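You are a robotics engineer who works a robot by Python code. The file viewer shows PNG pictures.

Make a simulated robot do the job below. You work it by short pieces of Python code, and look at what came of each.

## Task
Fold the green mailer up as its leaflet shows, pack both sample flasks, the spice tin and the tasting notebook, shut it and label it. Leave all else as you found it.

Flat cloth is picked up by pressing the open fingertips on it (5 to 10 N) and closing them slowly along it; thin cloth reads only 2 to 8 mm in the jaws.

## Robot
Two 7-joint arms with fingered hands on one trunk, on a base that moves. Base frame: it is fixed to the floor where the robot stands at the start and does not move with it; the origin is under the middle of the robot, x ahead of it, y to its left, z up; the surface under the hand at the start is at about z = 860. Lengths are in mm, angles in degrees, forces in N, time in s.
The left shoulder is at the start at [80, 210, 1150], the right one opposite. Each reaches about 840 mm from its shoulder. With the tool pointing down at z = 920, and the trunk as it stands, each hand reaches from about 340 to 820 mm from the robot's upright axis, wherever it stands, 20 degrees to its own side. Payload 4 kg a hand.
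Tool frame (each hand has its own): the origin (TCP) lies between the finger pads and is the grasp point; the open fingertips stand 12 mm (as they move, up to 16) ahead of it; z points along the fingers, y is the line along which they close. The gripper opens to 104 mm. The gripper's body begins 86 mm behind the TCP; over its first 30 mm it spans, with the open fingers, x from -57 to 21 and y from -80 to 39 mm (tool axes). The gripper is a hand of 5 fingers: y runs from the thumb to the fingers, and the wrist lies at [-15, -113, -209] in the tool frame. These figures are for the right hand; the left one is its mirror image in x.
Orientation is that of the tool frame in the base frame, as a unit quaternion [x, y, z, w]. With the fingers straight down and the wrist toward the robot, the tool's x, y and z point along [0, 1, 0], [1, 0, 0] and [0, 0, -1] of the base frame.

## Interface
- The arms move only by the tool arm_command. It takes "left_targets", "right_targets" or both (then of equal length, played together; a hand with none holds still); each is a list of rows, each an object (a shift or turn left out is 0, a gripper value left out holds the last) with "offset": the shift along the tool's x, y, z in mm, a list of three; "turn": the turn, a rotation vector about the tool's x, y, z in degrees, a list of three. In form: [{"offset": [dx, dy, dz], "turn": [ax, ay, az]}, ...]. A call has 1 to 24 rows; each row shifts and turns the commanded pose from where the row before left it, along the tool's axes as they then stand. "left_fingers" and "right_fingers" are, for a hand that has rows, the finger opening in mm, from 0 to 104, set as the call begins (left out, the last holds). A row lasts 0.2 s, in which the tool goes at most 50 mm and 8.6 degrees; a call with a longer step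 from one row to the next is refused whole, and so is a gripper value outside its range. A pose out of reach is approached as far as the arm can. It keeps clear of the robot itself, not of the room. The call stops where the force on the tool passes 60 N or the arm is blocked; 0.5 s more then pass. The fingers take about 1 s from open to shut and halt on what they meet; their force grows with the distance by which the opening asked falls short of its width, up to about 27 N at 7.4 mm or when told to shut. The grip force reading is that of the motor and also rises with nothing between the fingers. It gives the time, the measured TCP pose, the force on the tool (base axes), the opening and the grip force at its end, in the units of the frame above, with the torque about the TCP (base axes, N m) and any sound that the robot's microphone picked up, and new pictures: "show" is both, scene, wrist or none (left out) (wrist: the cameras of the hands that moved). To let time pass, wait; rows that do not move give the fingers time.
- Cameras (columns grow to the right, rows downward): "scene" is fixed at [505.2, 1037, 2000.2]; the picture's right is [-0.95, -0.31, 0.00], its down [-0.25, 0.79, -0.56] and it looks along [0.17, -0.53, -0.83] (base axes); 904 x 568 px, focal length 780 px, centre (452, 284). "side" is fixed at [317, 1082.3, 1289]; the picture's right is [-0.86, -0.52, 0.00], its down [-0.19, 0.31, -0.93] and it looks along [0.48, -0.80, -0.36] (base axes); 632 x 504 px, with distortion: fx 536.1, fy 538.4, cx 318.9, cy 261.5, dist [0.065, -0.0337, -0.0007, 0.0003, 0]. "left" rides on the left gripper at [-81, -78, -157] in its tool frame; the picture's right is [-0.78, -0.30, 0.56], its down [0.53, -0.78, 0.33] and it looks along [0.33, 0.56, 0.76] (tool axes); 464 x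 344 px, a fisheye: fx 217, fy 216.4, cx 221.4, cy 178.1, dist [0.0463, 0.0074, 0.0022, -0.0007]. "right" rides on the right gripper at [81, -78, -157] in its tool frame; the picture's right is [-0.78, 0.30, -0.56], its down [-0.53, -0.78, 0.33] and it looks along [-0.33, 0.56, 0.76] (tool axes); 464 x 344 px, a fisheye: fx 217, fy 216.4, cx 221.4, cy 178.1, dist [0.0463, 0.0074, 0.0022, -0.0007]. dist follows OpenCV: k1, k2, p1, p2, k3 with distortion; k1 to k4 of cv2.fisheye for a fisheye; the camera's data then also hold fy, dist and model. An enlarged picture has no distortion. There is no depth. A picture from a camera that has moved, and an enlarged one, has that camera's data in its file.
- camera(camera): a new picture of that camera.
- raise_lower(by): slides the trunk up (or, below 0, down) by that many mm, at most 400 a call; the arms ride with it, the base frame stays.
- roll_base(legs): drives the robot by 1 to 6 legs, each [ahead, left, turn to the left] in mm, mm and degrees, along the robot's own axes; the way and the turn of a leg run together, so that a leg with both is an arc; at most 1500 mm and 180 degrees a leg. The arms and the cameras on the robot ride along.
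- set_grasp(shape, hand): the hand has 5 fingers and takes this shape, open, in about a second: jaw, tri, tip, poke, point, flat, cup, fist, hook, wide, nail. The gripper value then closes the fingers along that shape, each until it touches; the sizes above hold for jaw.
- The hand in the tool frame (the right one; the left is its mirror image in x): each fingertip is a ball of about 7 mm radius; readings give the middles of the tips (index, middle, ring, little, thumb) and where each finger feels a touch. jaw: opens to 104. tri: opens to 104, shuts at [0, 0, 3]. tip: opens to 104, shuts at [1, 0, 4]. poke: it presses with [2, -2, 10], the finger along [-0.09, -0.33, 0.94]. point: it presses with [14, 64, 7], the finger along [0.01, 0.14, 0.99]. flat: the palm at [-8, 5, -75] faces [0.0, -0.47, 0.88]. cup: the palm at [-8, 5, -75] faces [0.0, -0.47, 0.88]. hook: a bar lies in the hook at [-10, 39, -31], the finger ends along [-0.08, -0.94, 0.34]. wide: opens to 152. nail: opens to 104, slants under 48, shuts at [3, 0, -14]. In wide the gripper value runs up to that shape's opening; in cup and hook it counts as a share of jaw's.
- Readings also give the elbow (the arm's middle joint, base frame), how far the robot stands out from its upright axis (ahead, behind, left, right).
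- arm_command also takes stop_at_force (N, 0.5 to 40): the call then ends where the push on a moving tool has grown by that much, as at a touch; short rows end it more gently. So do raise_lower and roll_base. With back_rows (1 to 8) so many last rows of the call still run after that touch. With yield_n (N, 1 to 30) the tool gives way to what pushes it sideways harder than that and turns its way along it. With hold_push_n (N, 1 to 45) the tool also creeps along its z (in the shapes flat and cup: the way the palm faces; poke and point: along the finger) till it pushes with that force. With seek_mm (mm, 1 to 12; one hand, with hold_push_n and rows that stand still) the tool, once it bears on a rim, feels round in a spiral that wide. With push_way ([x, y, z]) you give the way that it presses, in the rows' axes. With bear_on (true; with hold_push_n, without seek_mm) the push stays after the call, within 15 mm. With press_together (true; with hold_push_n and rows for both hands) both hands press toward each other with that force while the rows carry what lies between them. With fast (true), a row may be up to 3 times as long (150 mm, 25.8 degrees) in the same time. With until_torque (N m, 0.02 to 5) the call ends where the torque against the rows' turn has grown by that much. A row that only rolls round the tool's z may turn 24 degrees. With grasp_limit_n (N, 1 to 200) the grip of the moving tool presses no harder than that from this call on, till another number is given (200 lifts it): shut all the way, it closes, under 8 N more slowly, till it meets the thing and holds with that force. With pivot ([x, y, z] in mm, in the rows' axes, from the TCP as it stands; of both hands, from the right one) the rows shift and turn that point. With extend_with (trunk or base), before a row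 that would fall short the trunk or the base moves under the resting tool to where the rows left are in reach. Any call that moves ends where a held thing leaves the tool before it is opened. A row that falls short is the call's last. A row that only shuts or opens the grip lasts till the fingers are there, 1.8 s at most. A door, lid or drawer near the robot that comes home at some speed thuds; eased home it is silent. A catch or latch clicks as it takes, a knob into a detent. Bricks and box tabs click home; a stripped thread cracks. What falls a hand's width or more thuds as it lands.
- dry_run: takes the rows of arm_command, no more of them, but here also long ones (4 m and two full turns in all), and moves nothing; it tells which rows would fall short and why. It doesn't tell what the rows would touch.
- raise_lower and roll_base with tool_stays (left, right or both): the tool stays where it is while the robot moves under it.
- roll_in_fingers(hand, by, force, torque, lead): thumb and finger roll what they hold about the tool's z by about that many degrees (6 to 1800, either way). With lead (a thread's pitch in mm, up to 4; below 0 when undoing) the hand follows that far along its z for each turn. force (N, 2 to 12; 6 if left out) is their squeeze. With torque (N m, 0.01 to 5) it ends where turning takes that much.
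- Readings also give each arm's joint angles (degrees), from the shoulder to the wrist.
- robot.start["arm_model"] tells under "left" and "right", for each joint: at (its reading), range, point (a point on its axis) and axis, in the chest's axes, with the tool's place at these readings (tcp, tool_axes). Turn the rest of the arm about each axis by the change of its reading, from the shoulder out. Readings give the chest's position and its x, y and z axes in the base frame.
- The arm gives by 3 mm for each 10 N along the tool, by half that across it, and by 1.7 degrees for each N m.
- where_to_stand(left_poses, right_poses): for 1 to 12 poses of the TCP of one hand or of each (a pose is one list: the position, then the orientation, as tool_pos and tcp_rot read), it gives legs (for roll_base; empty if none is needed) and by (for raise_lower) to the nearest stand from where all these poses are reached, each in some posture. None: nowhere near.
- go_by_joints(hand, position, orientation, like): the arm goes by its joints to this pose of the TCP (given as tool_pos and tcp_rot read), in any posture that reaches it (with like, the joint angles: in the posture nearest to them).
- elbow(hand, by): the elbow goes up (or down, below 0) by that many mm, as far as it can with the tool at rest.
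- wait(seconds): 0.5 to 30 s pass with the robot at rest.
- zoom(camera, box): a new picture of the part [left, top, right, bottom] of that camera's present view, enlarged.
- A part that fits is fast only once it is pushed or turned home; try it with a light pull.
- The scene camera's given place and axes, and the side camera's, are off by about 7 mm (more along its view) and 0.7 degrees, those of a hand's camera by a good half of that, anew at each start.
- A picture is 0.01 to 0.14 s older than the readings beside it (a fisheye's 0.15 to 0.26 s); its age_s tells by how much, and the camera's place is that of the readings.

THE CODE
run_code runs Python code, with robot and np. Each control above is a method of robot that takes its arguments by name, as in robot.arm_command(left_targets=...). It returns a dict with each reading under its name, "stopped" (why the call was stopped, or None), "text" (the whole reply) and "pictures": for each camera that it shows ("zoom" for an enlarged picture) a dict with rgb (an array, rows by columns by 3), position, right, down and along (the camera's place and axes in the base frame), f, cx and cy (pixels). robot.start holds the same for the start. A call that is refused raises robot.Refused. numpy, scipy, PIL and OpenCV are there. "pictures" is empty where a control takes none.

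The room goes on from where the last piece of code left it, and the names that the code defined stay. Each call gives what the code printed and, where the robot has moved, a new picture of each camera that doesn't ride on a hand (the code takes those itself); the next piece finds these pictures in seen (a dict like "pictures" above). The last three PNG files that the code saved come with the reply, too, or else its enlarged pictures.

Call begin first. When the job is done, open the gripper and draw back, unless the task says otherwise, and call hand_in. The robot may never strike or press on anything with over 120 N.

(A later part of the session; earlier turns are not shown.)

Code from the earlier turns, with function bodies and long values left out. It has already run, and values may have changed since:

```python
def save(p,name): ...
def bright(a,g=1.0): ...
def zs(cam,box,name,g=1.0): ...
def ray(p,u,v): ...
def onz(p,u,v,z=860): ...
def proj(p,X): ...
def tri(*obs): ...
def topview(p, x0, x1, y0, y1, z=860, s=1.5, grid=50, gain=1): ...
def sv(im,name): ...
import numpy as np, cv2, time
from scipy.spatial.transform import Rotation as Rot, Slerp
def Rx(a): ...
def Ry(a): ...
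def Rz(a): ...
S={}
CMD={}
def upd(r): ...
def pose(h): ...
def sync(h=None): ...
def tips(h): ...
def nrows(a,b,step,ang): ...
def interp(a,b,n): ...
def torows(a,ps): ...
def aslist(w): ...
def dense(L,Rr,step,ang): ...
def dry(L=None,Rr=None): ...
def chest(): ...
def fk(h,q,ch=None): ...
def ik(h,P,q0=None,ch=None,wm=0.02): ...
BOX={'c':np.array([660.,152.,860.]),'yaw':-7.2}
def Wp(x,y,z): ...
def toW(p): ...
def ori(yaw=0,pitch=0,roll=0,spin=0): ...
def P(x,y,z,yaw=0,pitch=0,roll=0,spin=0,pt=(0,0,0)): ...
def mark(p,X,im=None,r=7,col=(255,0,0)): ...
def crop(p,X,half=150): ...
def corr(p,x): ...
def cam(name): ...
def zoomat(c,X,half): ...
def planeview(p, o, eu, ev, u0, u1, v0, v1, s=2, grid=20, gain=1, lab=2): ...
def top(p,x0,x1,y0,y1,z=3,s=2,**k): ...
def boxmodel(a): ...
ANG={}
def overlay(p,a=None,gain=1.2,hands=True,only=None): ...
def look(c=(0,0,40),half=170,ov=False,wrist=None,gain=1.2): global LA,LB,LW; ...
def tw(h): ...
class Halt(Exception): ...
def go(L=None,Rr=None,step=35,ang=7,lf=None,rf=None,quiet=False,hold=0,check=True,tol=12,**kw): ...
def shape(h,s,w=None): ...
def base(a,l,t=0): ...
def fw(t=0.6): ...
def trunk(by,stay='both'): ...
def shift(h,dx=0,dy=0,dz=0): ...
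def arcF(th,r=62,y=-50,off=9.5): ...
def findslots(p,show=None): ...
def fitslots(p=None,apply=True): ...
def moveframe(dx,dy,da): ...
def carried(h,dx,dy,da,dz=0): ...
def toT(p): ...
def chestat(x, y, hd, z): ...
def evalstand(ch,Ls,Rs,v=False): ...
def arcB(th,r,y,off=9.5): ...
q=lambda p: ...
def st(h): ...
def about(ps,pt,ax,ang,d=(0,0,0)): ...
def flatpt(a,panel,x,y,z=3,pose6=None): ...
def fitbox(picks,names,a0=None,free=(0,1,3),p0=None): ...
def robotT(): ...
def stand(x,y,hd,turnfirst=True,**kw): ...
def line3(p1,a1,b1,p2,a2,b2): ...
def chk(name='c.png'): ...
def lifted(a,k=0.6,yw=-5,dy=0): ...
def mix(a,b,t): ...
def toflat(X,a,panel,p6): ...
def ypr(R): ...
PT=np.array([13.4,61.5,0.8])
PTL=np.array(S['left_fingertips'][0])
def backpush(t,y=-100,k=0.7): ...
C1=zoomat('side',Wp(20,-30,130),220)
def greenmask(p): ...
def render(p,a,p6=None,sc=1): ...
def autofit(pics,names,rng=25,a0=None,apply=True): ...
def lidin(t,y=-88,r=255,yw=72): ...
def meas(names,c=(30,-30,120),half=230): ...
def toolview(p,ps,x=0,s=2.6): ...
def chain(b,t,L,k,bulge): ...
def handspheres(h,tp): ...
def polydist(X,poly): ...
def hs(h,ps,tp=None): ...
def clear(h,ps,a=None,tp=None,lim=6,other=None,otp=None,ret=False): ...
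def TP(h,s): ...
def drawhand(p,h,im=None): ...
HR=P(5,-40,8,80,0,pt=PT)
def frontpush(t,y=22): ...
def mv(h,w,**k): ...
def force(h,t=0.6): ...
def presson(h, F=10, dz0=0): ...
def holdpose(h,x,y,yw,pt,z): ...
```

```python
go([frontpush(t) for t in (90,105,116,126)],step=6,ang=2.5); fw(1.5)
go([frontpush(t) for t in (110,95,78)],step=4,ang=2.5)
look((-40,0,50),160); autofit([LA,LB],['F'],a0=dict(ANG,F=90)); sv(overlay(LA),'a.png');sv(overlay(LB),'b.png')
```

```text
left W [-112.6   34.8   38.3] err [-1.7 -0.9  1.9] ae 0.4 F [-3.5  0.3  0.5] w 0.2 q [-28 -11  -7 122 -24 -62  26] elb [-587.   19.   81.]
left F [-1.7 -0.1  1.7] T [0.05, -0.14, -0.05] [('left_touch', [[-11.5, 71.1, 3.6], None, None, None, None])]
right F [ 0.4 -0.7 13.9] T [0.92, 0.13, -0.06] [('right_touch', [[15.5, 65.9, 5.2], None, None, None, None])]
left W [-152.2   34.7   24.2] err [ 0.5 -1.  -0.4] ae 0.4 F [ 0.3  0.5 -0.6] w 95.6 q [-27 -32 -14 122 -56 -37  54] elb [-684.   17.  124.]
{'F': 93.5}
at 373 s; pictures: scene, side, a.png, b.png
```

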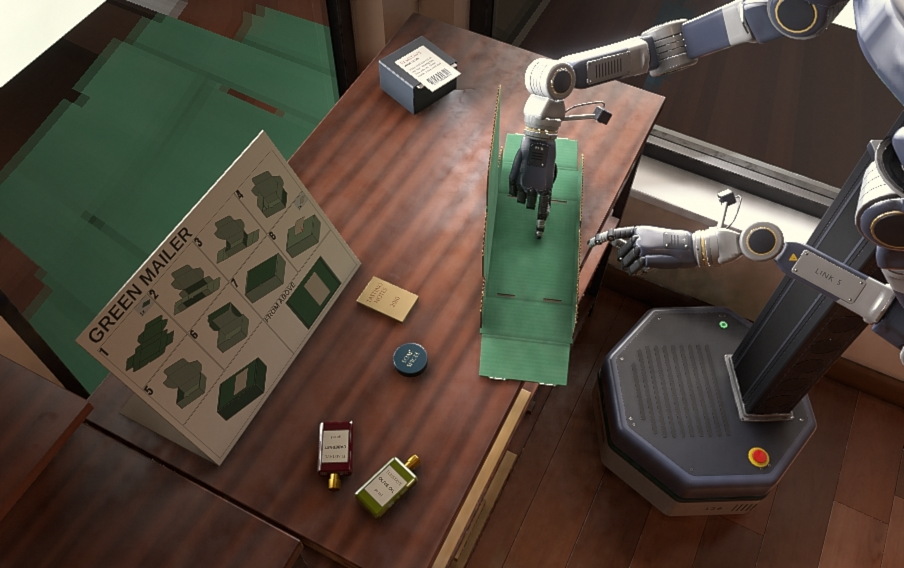

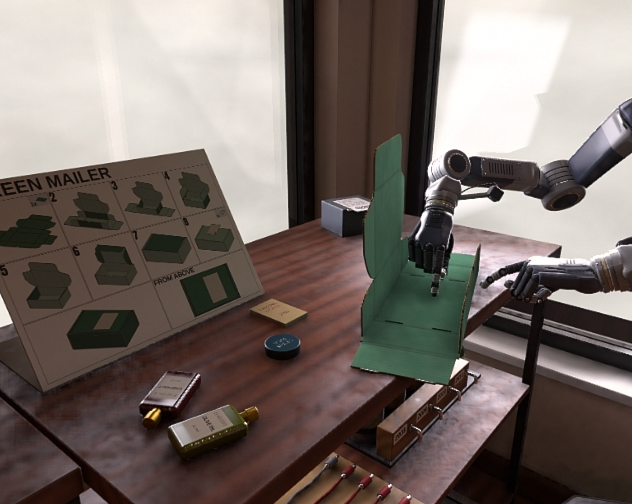

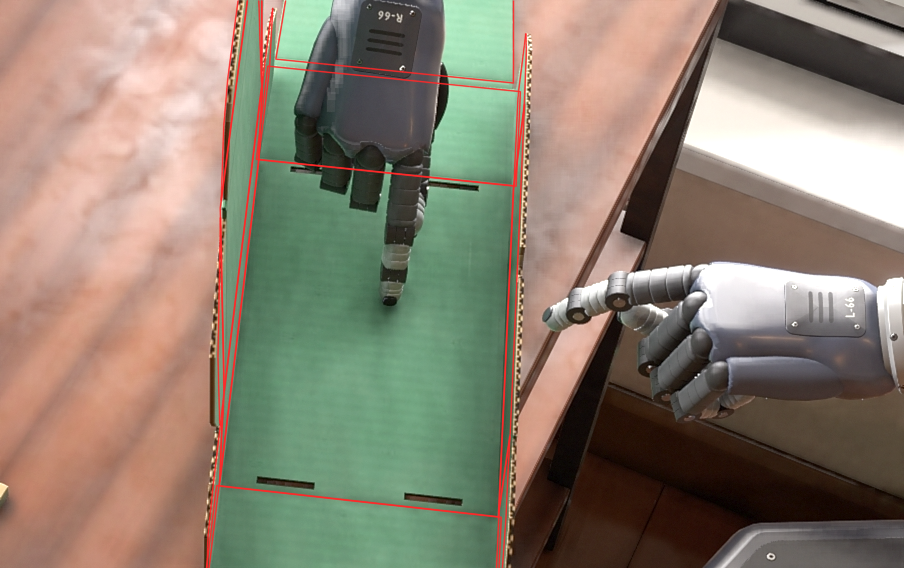

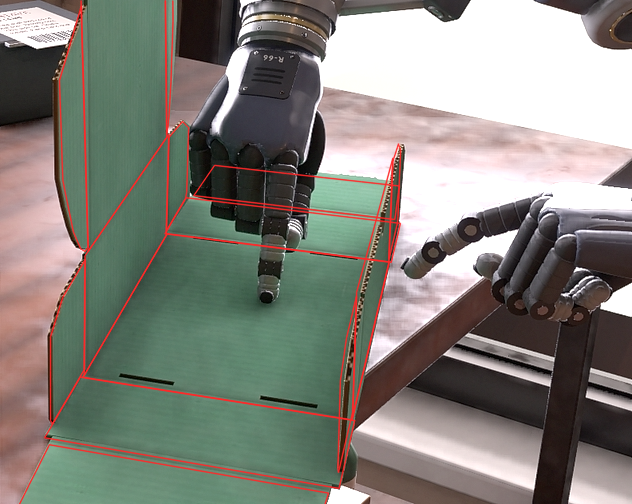

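```python
ANG['F']=92
def earpose(h,ear,ph,yw,pt=15,r=52,z=50,off=9.5):
    sx=-1 if ear[0]=='F' else 1; s=1 if ear[1]=='l' else -1; t=np.radians(ph)
    d=np.array([-sx*np.sin(t),s*np.cos(t)]); n=np.array([sx*np.cos(t),s*np.sin(t)]); q=np.array([sx*76.5,s*115])+r*d+off*n
    return P(q[0],q[1],z,yw,pt,pt=TP(h,'point')[0])
def fl(ph): return earpose('left','Fl',ph,float(np.interp(ph,[0,90,125],[-20,-62,-72])),20)
for ph in(0,30,60,90,110,125): print(ph,clear('left',fl(ph),dict(ANG,Fl=ph),other=pose('right'),lim=10))
print(dry([P(-125,100,55,-10,25,pt=PTL),fl(-12)]+[fl(p) for p in (30,60,90,125)])[:200])
```

```text
0 idx3-Fl:1 idx2-Fl:4
30 idx3-Fl:1 idx2-Fl:4
60 idx3-Fl:0 idx2-Fl:3
90 idx3-Fl:-0 idx2-Fl:2
110 idx3-Fl:-1 idx2-Fl:1
125 idx3-Fl:-1 idx2-Fl:1
left hand would fall short: row 5, 6 (row 5: joint 1 at its end (1 is at the shoulder); short by 17.0 mm and 7.0 degrees; another posture of the arm reaches the last pose; with extend_with the robot l
at 373 s; pictures: scene, side
```

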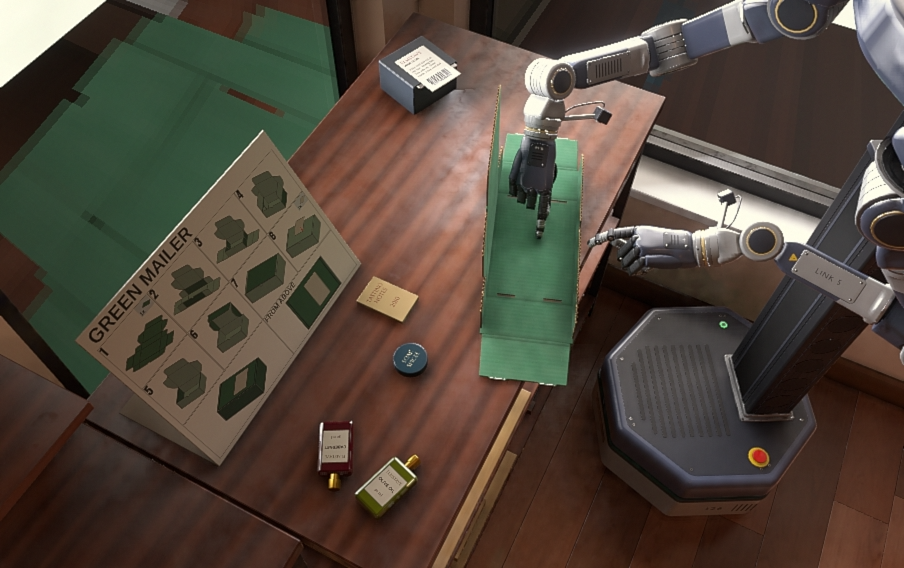

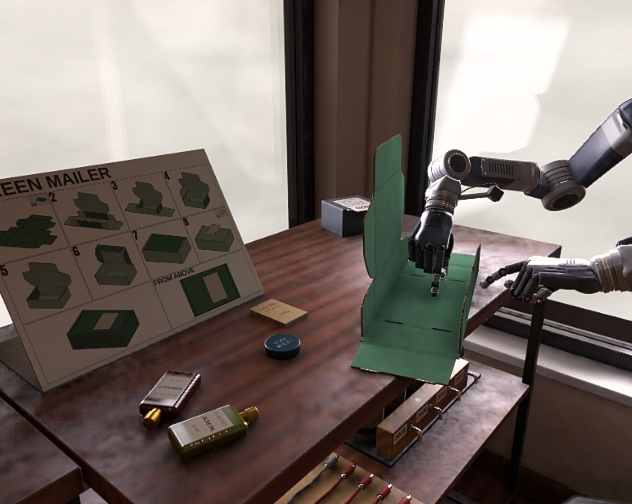

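```python
for x,y,yw,pt in[(30,10,-45,0),(20,10,-60,0),(10,10,-70,0),(40,20,-30,-10),(0,10,-80,0)]:
    print(x,y,yw,pt,clear('left',holdpose('left',x,y,yw,pt,8),lim=12))
HL=holdpose('left',10,10,-70,0,8)
def fr(ph): return earpose('right','Fr',ph,float(np.interp(ph,[0,90,125],[50,68,75])),18)
def br(ph): return earpose('right','Br',ph,float(np.interp(ph,[0,30,70,125],[92,85,70,58])),18,z=48)
for ph in(0,30,60,90,110,125): print('fr',ph,clear('right',fr(ph),dict(ANG,Fr=ph),other=HL,lim=10))
for ph in(0,30,60,90,110,125): print('br',ph,clear('right',br(ph),dict(ANG,Br=ph),other=HL,lim=10))
for ph in(0,30,60,90,110,125): print('fr2',ph,clear('right',fr(ph),dict(ANG,Fr=ph,Br=90),other=HL,lim=10))
```

```text
30 10 -45 0 idx3-base:-2 idx3-table:1
20 10 -60 0 idx3-base:-2 idx3-table:1
10 10 -70 0 idx3-base:-2 idx3-table:1
40 20 -30 -10 idx3-base:-2 idx3-table:1
0 10 -80 0 idx3-base:-2 idx3-table:1
fr 0 idx3-Fr:2 idx2-Fr:3
fr 30 idx3-Fr:2 idx2-Fr:3
fr 60 idx3-Fr:1 idx2-Fr:3
fr 90 idx3-Fr:0 idx2-Fr:2
fr 110 idx3-Fr:-0 idx2-Fr:1
fr 125 idx3-Fr:-0 idx2-Fr:0
br 0 idx2-Br:-0 idx3-Br:-0
br 30 idx3-Br:-0 idx2-Br:0
br 60 idx3-Br:-0 idx2-Br:1
br 90 idx3-Br:0 idx2-Br:2
br 110 idx3-Br:1 idx2-Br:2
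br 125 idx3-Br:1 idx2-Br:2
fr2 0 idx3-Fr:2 idx2-Fr:3
fr2 30 idx3-Fr:2 idx2-Fr:3
fr2 60 idx3-Fr:1 idx2-Fr:3
fr2 90 idx3-Fr:0 idx2-Fr:2
fr2 110 idx3-Fr:-0 idx2-Fr:1
fr2 125 idx3-Fr:-0 idx2-Fr:0
at 373 s; pictures: none, as the robot has not moved
```

```python
def chkpath(h,w,a=None,lim=3,ign=(),tp=None):
    out=dense(w if h=='left' else None,w if h=='right' else None,12,5)[h]; o=pose('left' if h=='right' else 'right'); worst={}
    for i,p in enumerate(out):
        for d,part,n in clear(h,p,a,tp,lim,o,ret=True):
            if d<lim and not any(part.startswith(g) for g in ign):
                if (part,n) not in worst or d<worst[(part,n)][0]: worst[(part,n)]=(d,i)
    return sorted([(d,p,n,'%d/%d'%(i,len(out))) for (p,n),(d,i) in worst.items()])[:6]
def safe(h,w,lim=2,ign=(),**k):
    c=chkpath(h,w,None,lim,ign)
    if c: raise Halt('path not clear: %s'%c)
    return mv(h,w,**k)
go(None,holdpose('right',-10,-25,86,0,30),step=10)
safe('right',[holdpose('right',-10,-100,80,5,100),holdpose('right',0,-235,75,15,90),holdpose('right',105,-225,88,18,70),br(-15)])
safe('left',[P(-120,22,130,0,20,pt=PTL),holdpose('left',10,25,-35,5,150),holdpose('left',30,15,-45,0,90),holdpose('left',30,15,-45,0,20)])
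presson('left',9,11)
go(None,[br(p) for p in range(0,126,15)]+[br(124)],step=6,ang=3); fw(1.2)
C1=zoomat('scene',Wp(40,-110,40),90)
go(None,[br(p) for p in (110,95,80,72)],step=5,ang=3)
look((0,-100,40),120); sv(overlay(C1,dict(ANG,Br=120)),'c.png'); sv(overlay(LA,dict(ANG,Br=90)),'a.png')
```

```text
right W [ -1.2 -87.3  30.4] err [-0.3  0.  -0.4] ae 0.2 F [-0.3  0.1  0. ] w 96.1 q [ 40  47 -67  84  70 -76 -46] elb [-115. -426.  162.]
right W [ 118.  -220.9   28.8] err [ 3.4  0.1 -1. ] ae 0.2 F [ 0.6 -0.4 -0.2] w 0.3 q [ 36  61 -52  34  99 -88 -97] elb [ -69. -416.  216.]
left W [-2.1 63.7 20. ] err [ 1.9 -4.3 -0.8] ae 0.2 F [-0.4 -0.2  0.1] w 95.6 q [ -7  26   0  88  26 -87 -43] elb [-405.   51.   90.]
left press 9.4 tip [30.8 10.  10.5] [[-15.8, 65.8, 5.2], None, None, None, None]
right W [  11.2 -158.    40. ] err [ 2.7 -7.2 10.2] ae 1.7 F [ -0.3 -15.1  16.3] w 0.0 q [ 68  23 -66  98  63 -67 -48] elb [-247. -446.   93.]
Traceback (most recent call last):
  File "code72", line 17, in <module>
    go(None,[br(p) for p in range(0,126,15)]+[br(124)],step=6,ang=3); fw(1.2)
    ~~^^^^^^^^^^^^^^^^^^^^^^^^^^^^^^^^^^^^^^^^^^^^^^^^^^^^^^^^^^^^^^
  File "code14", line 32, in go
    raise Halt(r['text'])
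Halt: time_s: 394.2
left_tool_pos: [596.8, 252.8, 865.3]
left_tcp_rot: [0.881, 0.473, 0.009, 0.015]
left_wrist_force: [-3.2, 6.0, 9.5]
left_torque: [-0.6, -0.76, 0.49]
left_width: 0.1
left_grasp_force: 0.0
left_shape: point
left_fingertips: [[-12.9, 64.0, -0.2], [9.9, -6.9, -57.9], [24.8, -9.9, -63.0], [35.6, -9.9, -67.1], [-17.9, 31.1, -26.9]]
left_touch: [[-14.6, 67.0, 4.0], -, -, [51.8, 24.9, -82.2], -]
left_joint angles: [-6.4, 23.5, 0.9, 86.9, 27.7, -82.8, -44.5]
left_elbow: [237.0, 262.0, 945.8]
right_tool_pos: [651.6, 31.6, 899.5]
right_tcp_rot: [0.186, 0.968, 0.168, 0.028]
right_wrist_force: [2.5, -14.9, 16.3]
right_torque: [0.71, 0.28, 0.1]
right_width: 0.0
right_grasp_force: 0.0
right_shape: point
right_fingertips: [[15.9, 64.1, -0.2], [-9.7, -7.5, -56.7], [-24.8, -9.7, -63.3], [-37.0, -9.3, -67.3], [17.1, 31.4, -27.4]]
right_touch: [-, -, -, -, [19.8, 22.7, -19.9]]
right_joint angles: [68.2, 23.1, -65.5, 98.5, 62.7, -67.2, -48.1]
right_elbow: [342.4, -250.0, 952.5]
right joints allow a turn about the tool's z of: [130.0, -170.0]
trunk travel left (down, up): [-606.0, 234.0]
robot x, y, heading: [135.9, 12.1, 19.9]
stands out: [575.0, 270.0, 279.0, 378.0]
chest position: [136.2, 13.5, 1231.4]
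chest axes: [[0.9408, 0.3389, 0.0008], [-0.3389, 0.9408, 0.0016], [-0.0002, -0.0018, 1.0]]
at 394 s; pictures: scene, side
```

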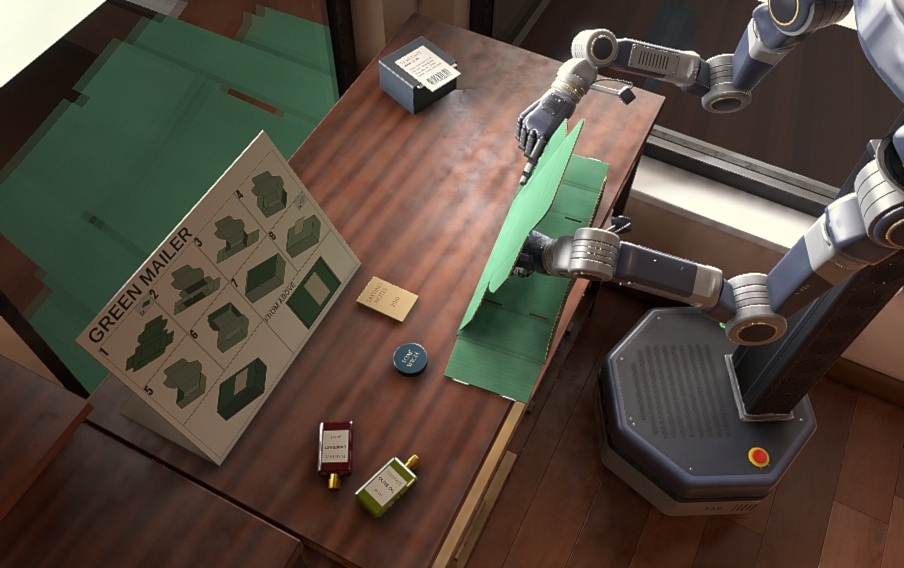

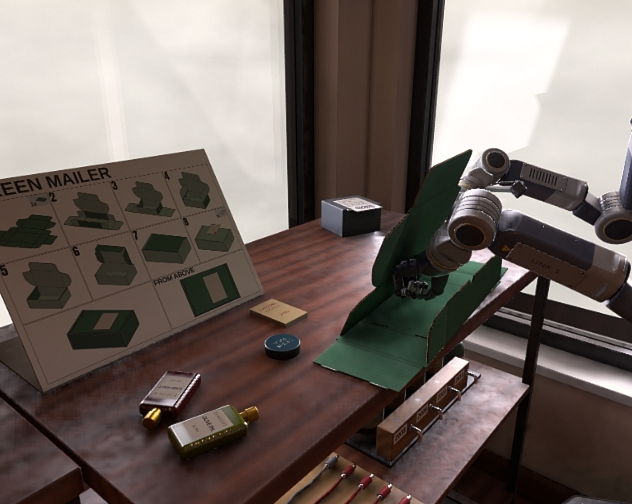

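```python
look((20,-90,50),170)
LW=[zoomat('right',Wp(20,-110,40),110),zoomat('left',Wp(20,-110,40),110)]
sv(np.hstack([cv2.resize(p['rgb'],None,fx=1.5,fy=1.5) for p in LW]),'c.png')
print(tw('right'),tw('left'))
```

```text
[[  30.   -98.6   61.8]
 [   5.9 -185.5   90.8]
 [  16.4 -197.2   96.2]
 [  26.3 -204.5  100. ]
 [   7.8 -131.8   76.5]] [[ 34.6  15.7   8.2]
 [ -2.   82.7  63.4]
 [  6.   95.6  68.5]
 [ 13.4 103.5  72.6]
 [  6.8  35.6  33.7]]
at 394 s; pictures: a.png, b.png, c.png
```

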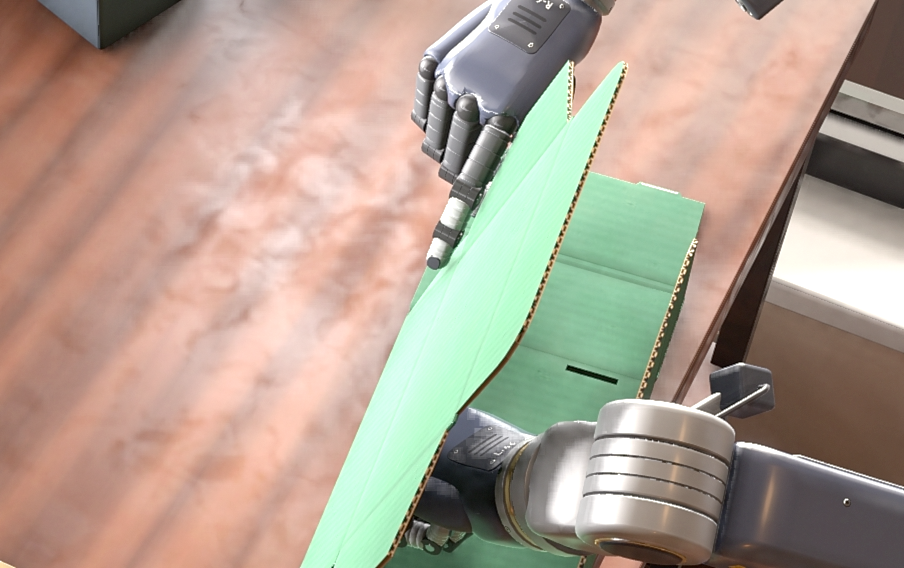

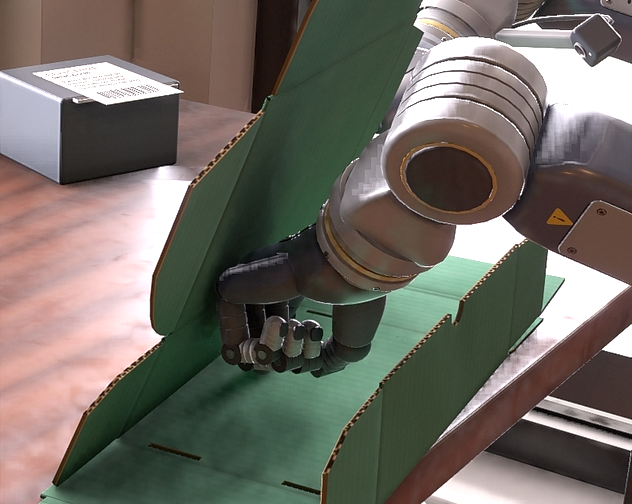

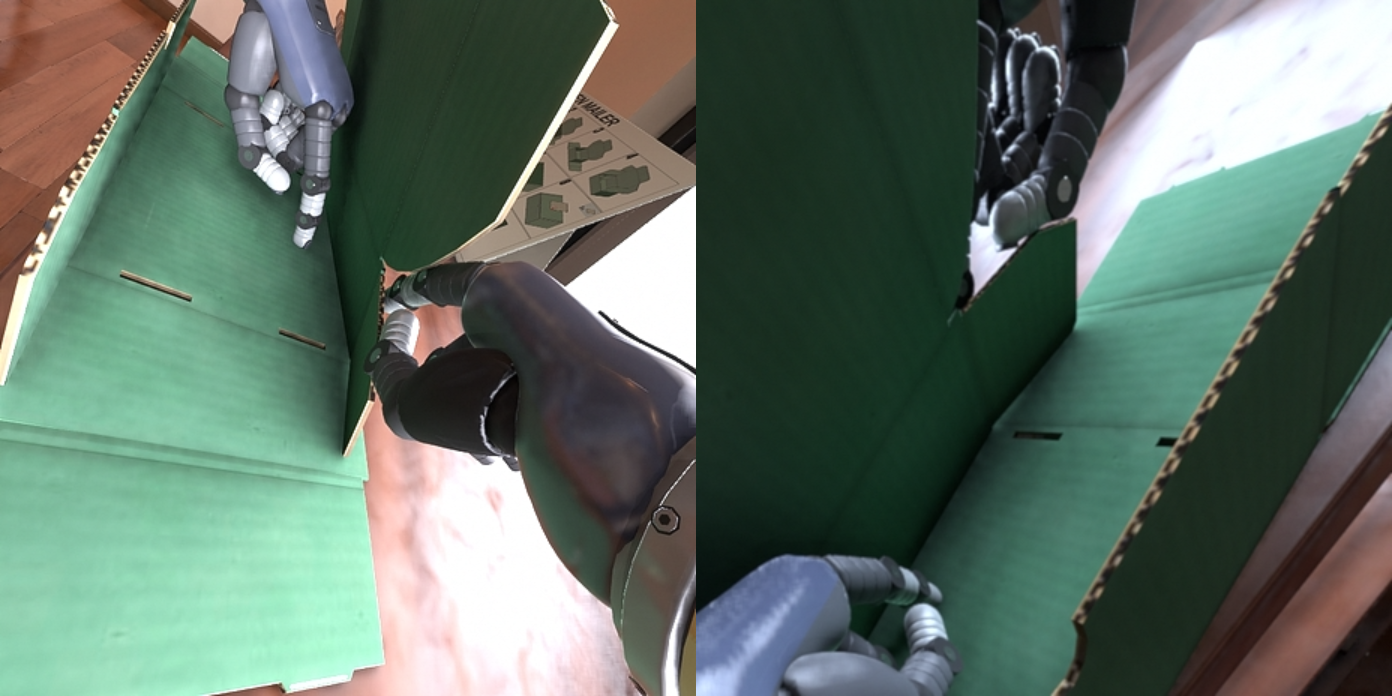

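```python
go(None,shift('right',10,-8,14),step=5,tol=25)
go(None,shift('right',50,-50,10),step=10); fw()
moveframe(-8,10,-20); fitslots()
look((20,-30,100),220); autofit([LA,LB],['B','Lid','F','Dr','Dl','T'],a0=dict(ANG,B=100)); sv(overlay(LA),'a.png');sv(overlay(LB),'b.png')
```

```text
right W [  20.3 -157.7   45. ] err [-0.9  8.3 -9. ] ae 1.5 F [ 1.2 -0.5  0.5] w 0.0 q [ 65  26 -64  98  63 -68 -46] elb [-229. -450.   98.]
right W [  70.5 -208.    53.2] err [ -0.7   8.  -10.8] ae 1.5 F [0.1 0.1 0.8] w 0.0 q [ 60  37 -57  85  73 -68 -52] elb [-183. -466.  126.]
Traceback (most recent call last):
  File "code74", line 3, in <module>
    go(None,shift('right',50,-50,10),step=10); fw()
    ~~^^^^^^^^^^^^^^^^^^^^^^^^^^^^^^^^^^^^^^^
  File "code14", line 32, in go
    raise Halt(r['text'])
Halt: time_s: 398.4
left_tool_pos: [598.8, 250.5, 865.6]
left_tcp_rot: [0.884, 0.468, 0.007, 0.012]
left_wrist_force: [0.9, 1.8, 8.1]
left_torque: [-0.43, -0.36, 0.15]
left_width: 96.1
left_grasp_force: 0.0
left_shape: point
left_fingertips: [[-14.2, 62.9, -0.1], [9.9, -6.9, -57.9], [24.8, -9.9, -63.0], [37.0, -8.4, -67.4], [-17.9, 31.1, -26.9]]
left_touch: [[-16.0, 66.2, 4.1], -, -, -, -]
left_joint angles: [-6.6, 23.8, 0.6, 86.8, 27.6, -83.4, -44.6]
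left_elbow: [240.1, 264.2, 950.4]
right_tool_pos: [719.0, -6.8, 912.7]
right_tcp_rot: [0.183, 0.97, 0.155, 0.029]
right_wrist_force: [0.1, 0.1, 0.8]
right_torque: [0.0, -0.03, -0.01]
right_width: 0.0
right_grasp_force: 0.0
right_shape: point
right_fingertips: [[14.3, 62.5, 0.7], [-9.7, -7.5, -56.7], [-24.8, -9.7, -63.3], [-37.0, -9.3, -67.3], [17.2, 31.6, -26.9]]
right_joint angles: [60.3, 36.8, -57.2, 85.2, 73.3, -68.1, -52.1]
right_elbow: [404.0, -278.7, 985.6]
right joints allow a turn about the tool's z of: [140.0, -140.0]
trunk travel left (down, up): [-606.0, 234.0]
robot x, y, heading: [135.9, 12.2, 19.9]
stands out: [584.0, 270.0, 281.0, 428.0]
chest position: [138.4, 15.3, 1231.5]
chest axes: [[0.9407, 0.3391, -0.0018], [-0.3391, 0.9407, 0.0006], [0.0019, 0.0001, 1.0]]
at 398 s; pictures: scene, side
```

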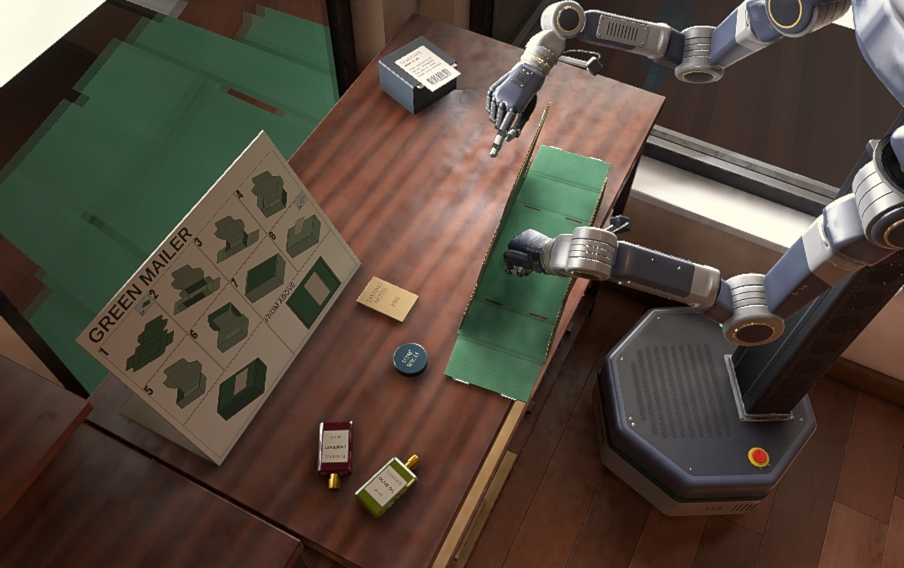

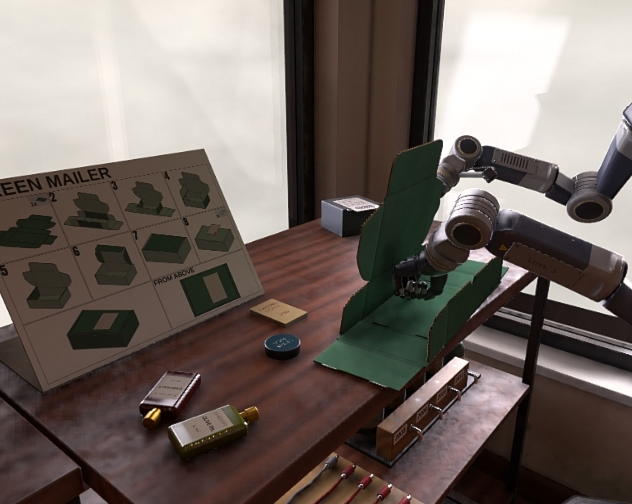

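```python
moveframe(-8,10,-20); fitslots()
look((20,-30,100),220); autofit([LA,LB],['B','Lid','F','Dr','Dl','T'],a0=dict(ANG,B=95)); sv(overlay(LA),'a.png');sv(overlay(LB),'b.png')
LW=[zoomat('right',Wp(20,-110,40),130),zoomat('left',Wp(20,-110,40),110)]
sv(np.hstack([cv2.resize(overlay(p),None,fx=1.5,fy=1.5) for p in LW]),'c.png')
print(tw('left')[0],clear('left',pose('left'),lim=15))
```

```text
box in table frame [-46.9  27.3   0. ] -2.1
slots [[ 49.4 -86.3]
 [ 23.5 136.1]
 [-31.3 -95.3]
 [-57.  127.1]]
shift [-3.8 20.4  6.6] res [-0.1 -0.1 -0.   0.4  0.1 -0.4  0.1  0.1]
box in table frame [-50.   47.9   0. ] 4.5
{'B': 100.0, 'Lid': -2.0, 'F': 124.0, 'Dr': -8.0, 'Dl': 4.5, 'T': 4.0}
[41.6 -8.5  7.9] th1-F:-7 idx3-base:-2 th2-F:-1 idx3-table:1 lit1-Lid:12 idx2-base:13 palm-Lid:14
at 398 s; pictures: a.png, b.png, c.png
```

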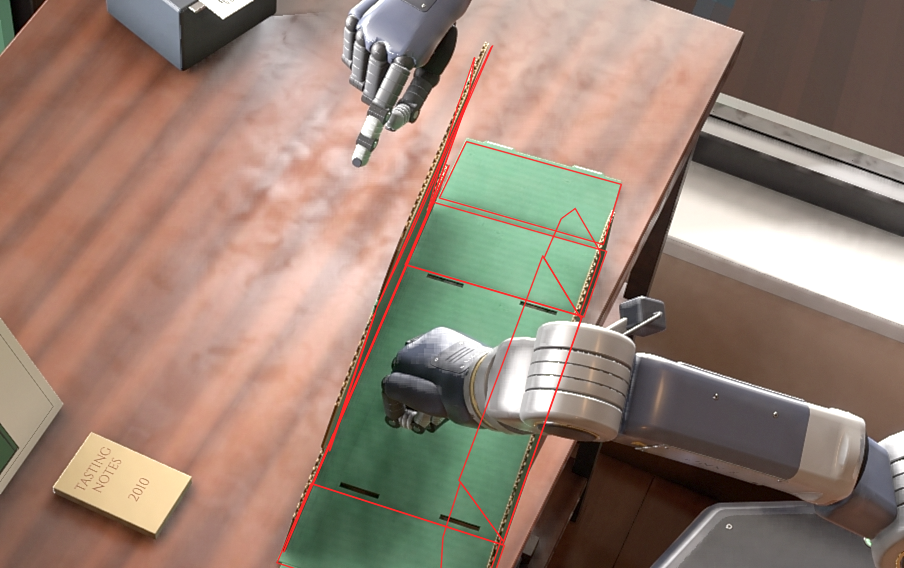

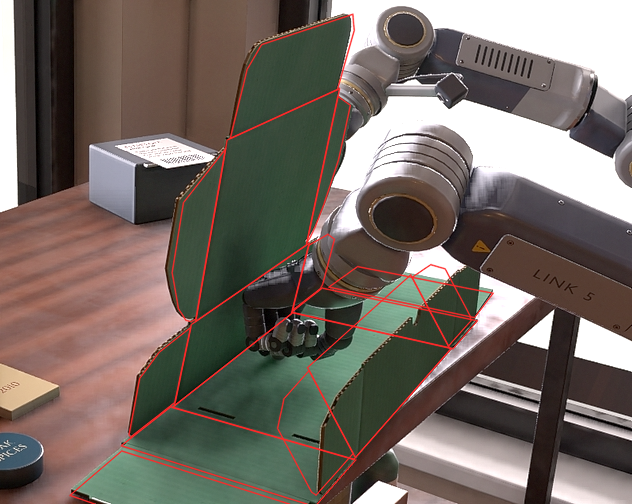

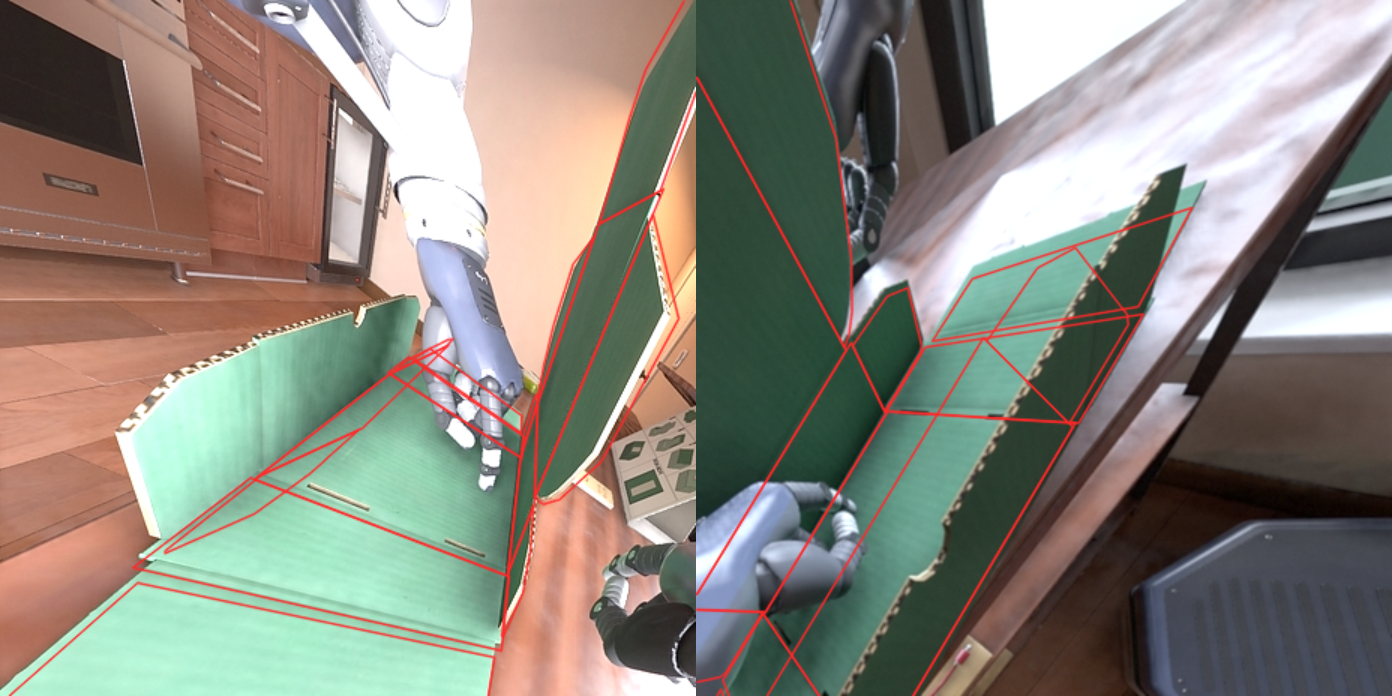

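```python
ANG.update(F=92,B=100,Lid=-2,T=2)
def turnabout(h,c,Rnew):
    p,R=CMD[h]; loc=R.T@(c-p); return (c-Rnew@loc,Rnew)
cL=CMD['left'][0]+CMD['left'][1]@np.array(S['left_fingertips'][0]); print(ypr(CMD['left'][1]),toW(cL))
for yw,pt in[(-50,0),(-60,0),(-70,0),(-50,-8),(-60,-6),(-65,-3)]:
    ps=turnabout('left',cL,ori(yw,pt)); print(yw,pt,clear('left',(ps[0]+[0,0,6],ps[1]),dict(ANG,B=87),lim=15))
def br(ph): return earpose('right','Br',ph,float(np.interp(ph,[0,30,70,125],[92,85,70,58])),15,r=58,z=21)
for ph in(0,30,60,90,110,125): print('br',ph,clear('right',br(ph),dict(ANG,B=87,Br=ph),other=pose('left'),lim=10))
```

```text
[-31.6  -0.    0. ] [38.1 -8.4  0.4]
-50 0 idx3-base:-4 idx3-table:-1 idx2-base:12 lit1-Lid:12 lit1-B:14 palm-Lid:14 idx2-table:15
-60 0 idx3-base:-4 idx3-table:-1 lit1-Lid:1 palm-Lid:2 lit1-B:3 lit2-B:6 palm-B:10
-70 0 palm-Lid:-10 lit1-Lid:-9 lit1-B:-7 lit2-B:-4 idx3-base:-4 idx3-table:-1 ring1-Lid:3
-50 -8 idx3-base:-4 idx3-table:-1 lit1-Lid:5 palm-Lid:6 lit1-B:9 idx2-base:11 ring1-Lid:12
-60 -6 idx3-base:-4 lit1-Lid:-3 palm-Lid:-3 idx3-table:-1 lit1-B:0 lit2-B:4 ring1-Lid:7
-65 -3 palm-Lid:-6 lit1-Lid:-6 idx3-base:-4 lit1-B:-3 idx3-table:-1 lit2-B:-0 ring1-Lid:6
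br 0 idx1-Br:-2 idx2-Br:-2 idx3-Br:-2
br 30 idx3-Br:-1 idx2-Br:-1 idx1-Br:3
br 60 idx3-Br:-1 idx2-Br:-0 idx1-Br:7
br 90 idx3-Br:-0 idx2-Br:1
br 110 idx3-Br:0 idx2-Br:2
br 125 idx3-Br:1 idx2-Br:2
at 398 s; pictures: none, as the robot has not moved
```

```python
go(turnabout('left',cL,ori(-62,0)),ang=3); fw(); print(tw('left')[0])
fitslots()
look((20,-30,100),220); autofit([LA,LB],['B','Lid','T'],a0=dict(ANG,B=90),rng=12); sv(overlay(LA),'a.png');sv(overlay(LB),'b.png')
def earpose(h,ear,ph,yw,pt=15,r=58,z=21,off=9.5,lean=0):
    sx=-1 if ear[0]=='F' else 1; s=1 if ear[1]=='l' else -1; t=np.radians(ph)
    d=np.array([-sx*np.sin(t),s*np.cos(t)]); n=np.array([sx*np.cos(t),s*np.sin(t)]); q=np.array([sx*76.5,s*115])+r*d+off*n
    ax=np.cross([0,0,1],[*n,0]); R=Rot.from_rotvec(Rz(BOX['yaw'])@ax*np.radians(lean)).as_matrix()@ori(yw,pt)
    return (Wp(q[0],q[1],z)-R@TP(h,'point')[0],R)
def br(ph): return earpose('right','Br',ph,float(np.interp(ph,[0,30,70,125],[92,85,72,60])),12,lean=float(np.interp(ph,[0,60,125],[14,10,6])))
for ph in(0,30,60,90,110,125): print('br',ph,clear('right',br(ph),dict(ANG,Br=ph),other=pose('left'),lim=10))
```

```text
left W [22.7 53.8  5.8] err [ 1.6 -0.   5.5] ae 1.9 F [2.6 0.4 8.7] w 0.0 q [ -2  40  -2  62  40 -94 -76] elb [-348.   93.  132.]
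left F [2.6 1.8 9.4] T [-0.62, -0.18, 0.22] [('left_touch', [[-15.3, 64.8, 5.0], None, None, [55.3, 23.1, -80.9], None])]
right F [0.4 0.4 0.5] T [0.01, 0.0, 0.02] []
[40.  -8.1  8. ]
slots [[  40.5  111.7]
 [  40.8 -112. ]
 [ -40.7  112. ]
 [ -40.5 -111.8]]
shift [ 0. -0.  0.] res [-0.   0.5 -0.2 -0.2  0.1  0.1  0.1 -0.4]
box in table frame [-49.9  47.8   0. ] 4.5
{'B': 85.5, 'Lid': -1.5, 'T': 6.5}
br 0 idx3-Br:-1 idx2-Br:1 idx1-Br:6
br 30 idx3-Br:-1 idx2-Br:1 idx1-Br:9
br 60 idx3-Br:-1 idx2-Br:2
br 90 idx3-Br:-0 idx2-Br:3
br 110 idx3-Br:0 idx2-Br:3
br 125 idx3-Br:1 idx2-Br:4
at 402 s; pictures: scene, side, a.png, b.png
```

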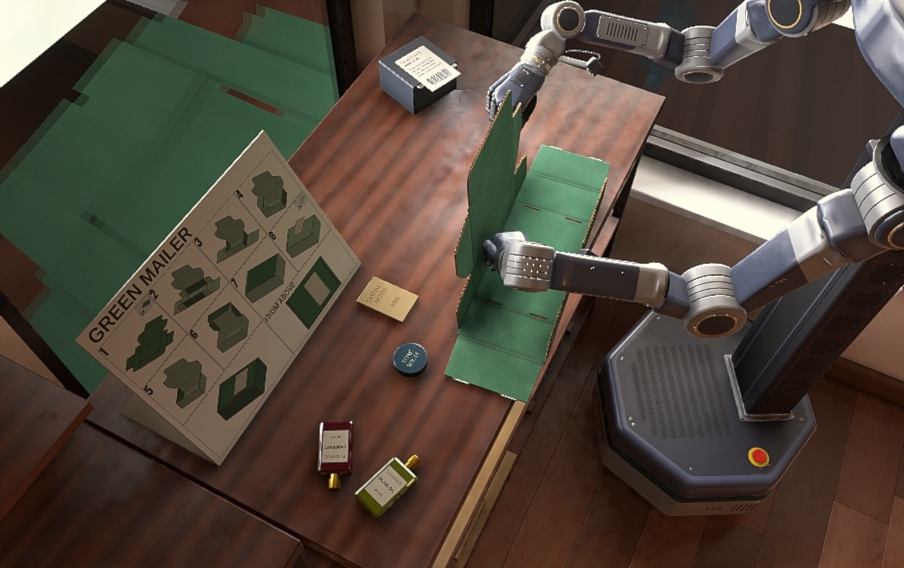

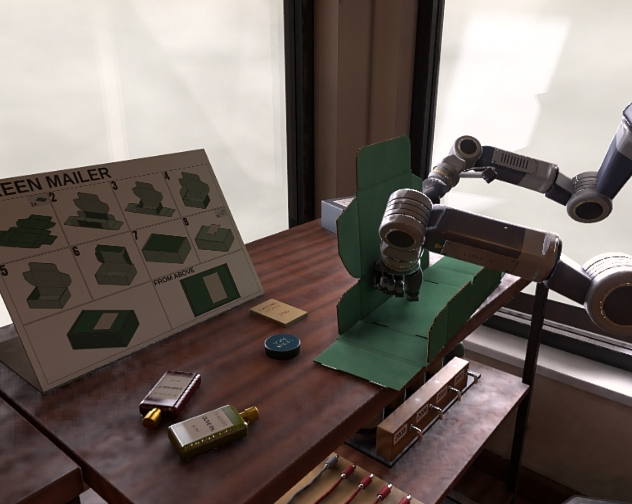

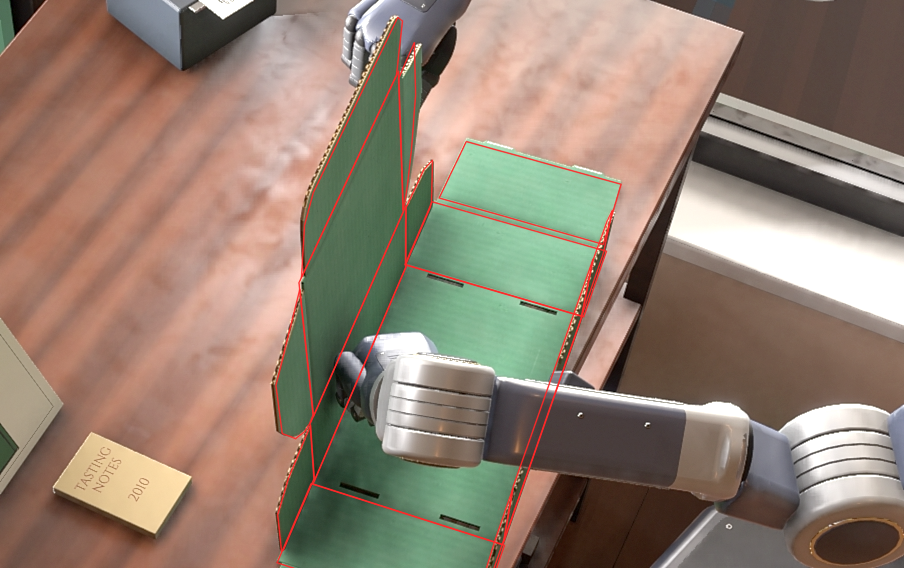

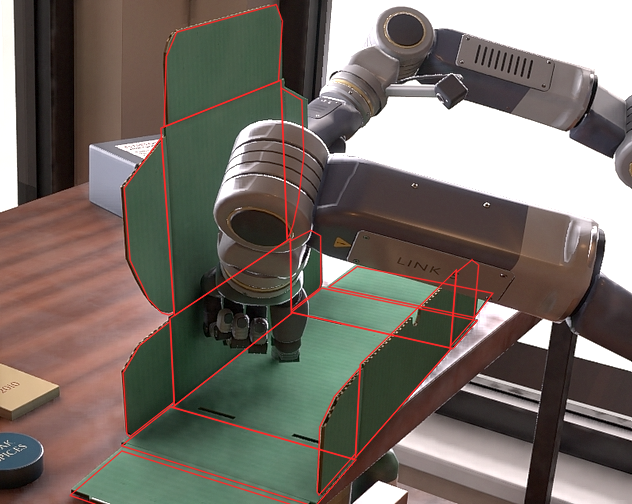

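```python
safe('right',[holdpose('right',125,-195,88,12,50),br(-14)],step=20)
go(None,[br(p) for p in (0,15,30,45)],step=5,ang=3,stop_at_force=5); fw()
look((50,-120,40),110); sv(overlay(LA,dict(ANG,Br=45)),'a.png')
sv(cv2.resize(overlay(zoomat('right',Wp(50,-130,40),110),dict(ANG,Br=45)),None,fx=1.5,fy=1.5),'b.png')
```

```text
right W [ 111.5 -228.4   11.5] err [-0.9  1.1  2.3] ae 0.3 F [-0.3 -0.1  0.1] w 0.0 q [ 47  51 -58  58  88 -85 -66] elb [-114. -452.  174.]
right W [  42.  -222.5    2.6] err [-0.8 -0.2  2.1] ae 0.1 F [ 0.4 -1.5  0.3] w 96.2 q [ 70  26 -63  86  76 -79 -61] elb [-238. -459.  100.]
left F [ 2.1 -1.1 10. ] T [-0.66, -0.16, 0.14] [('left_touch', [[-15.4, 66.0, 4.8], None, None, None, None])]
right F [ 0.5 -1.  -0.5] T [0.0, -0.01, 0.0] [('right_touch', [[17.4, 68.0, 4.9], None, None, None, None])]
at 408 s; pictures: scene, side, a.png, b.png
```

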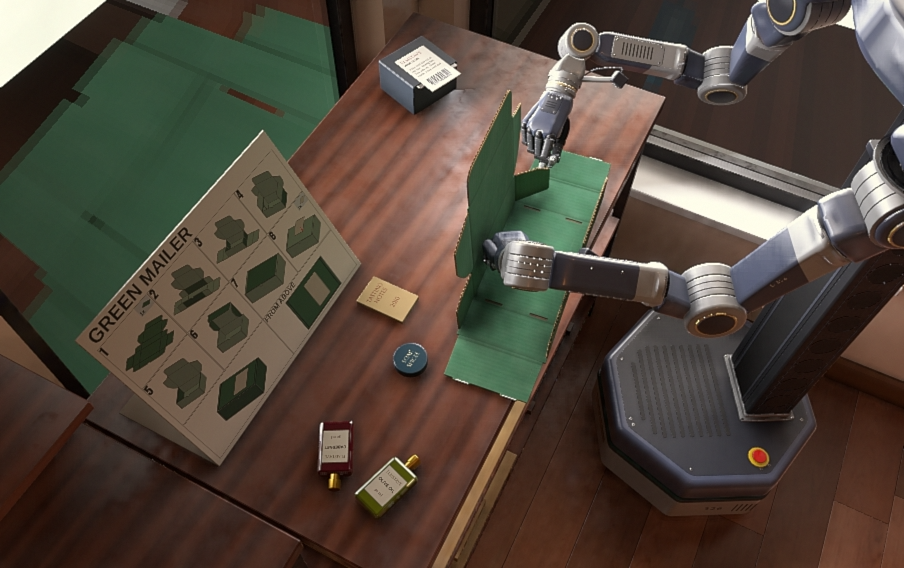

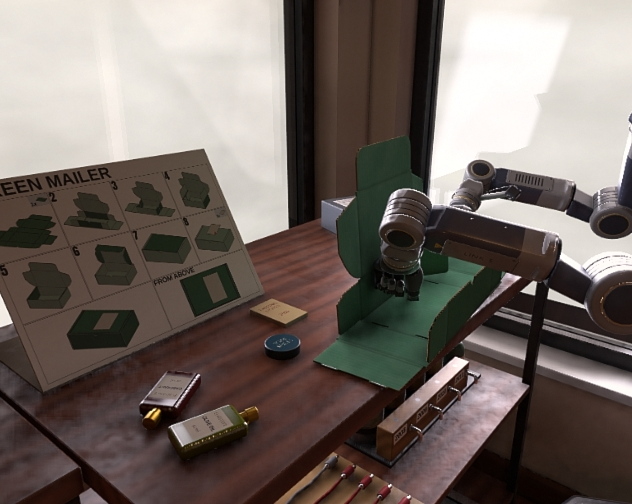

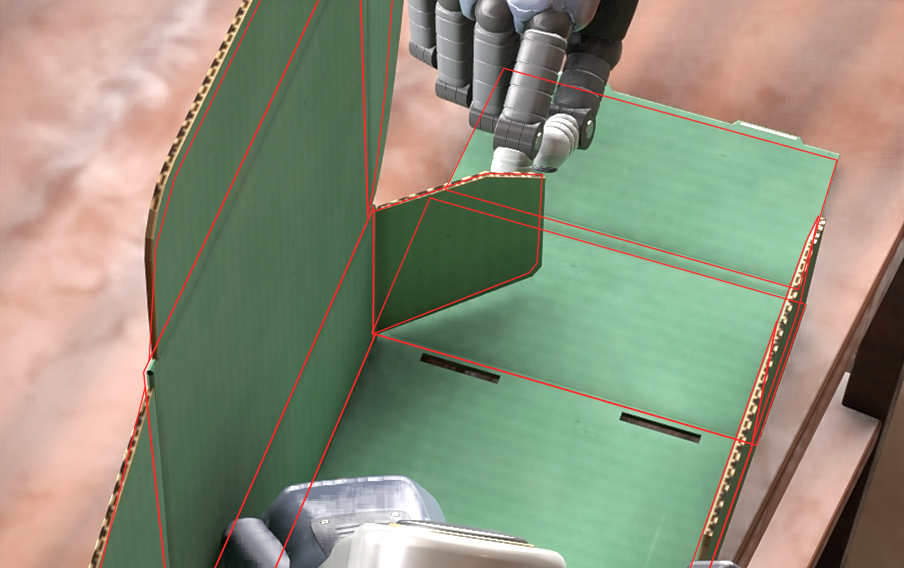

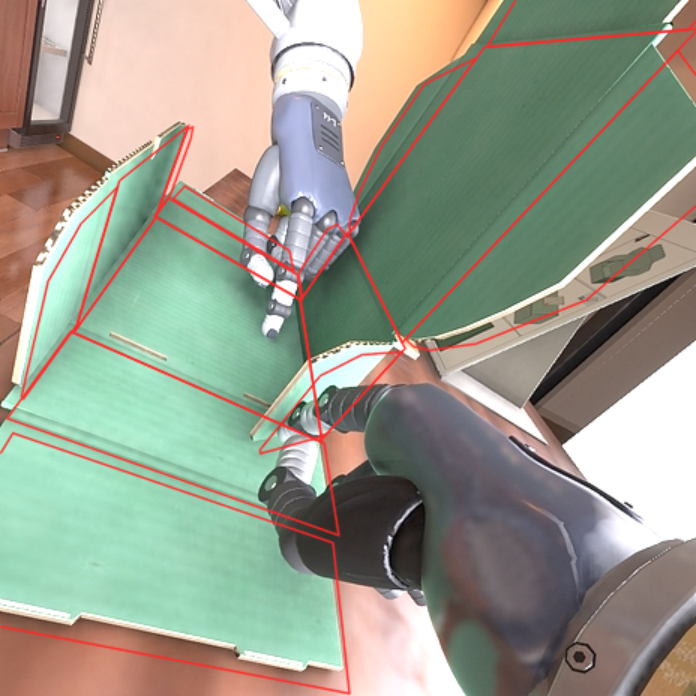

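```python
go(None,[br(p) for p in (60,75,90,105,116,126)],step=5,ang=3,stop_at_force=5); fw(1.2)
C1=zoomat('scene',Wp(40,-110,40),90)
go(None,[br(p) for p in (110,95,80,70)],step=5,ang=3)
look((30,-110,40),90); sv(overlay(C1,dict(ANG,Br=125)),'b.png'); sv(overlay(LA,dict(ANG,Br=90)),'a.png')
```

```text
right W [   5.5 -143.     3.4] err [-0.9  3.2  0.5] ae 0.2 F [-0.4 -1.4 -0.6] w 0.0 q [ 84 -16 -70 109  30 -71 -59] elb [-382. -295.   83.]
left F [ 2.5 -1.  10.2] T [-0.68, -0.19, 0.13] [('left_touch', [[-16.6, 66.2, 5.1], None, None, None, None])]
right F [-0.4 -0.6  0. ] T [0.03, -0.02, -0.01] [('right_touch', [[10.5, 69.8, 5.4], None, None, None, None])]
right W [  17.4 -200.7    1.7] err [-1.   2.   1.6] ae 0.3 F [-0.2 -0.3  0.5] w 0.0 q [ 83  11 -70  99  62 -77 -59] elb [-305. -415.   76.]
at 418 s; pictures: scene, side, b.png, a.png
```

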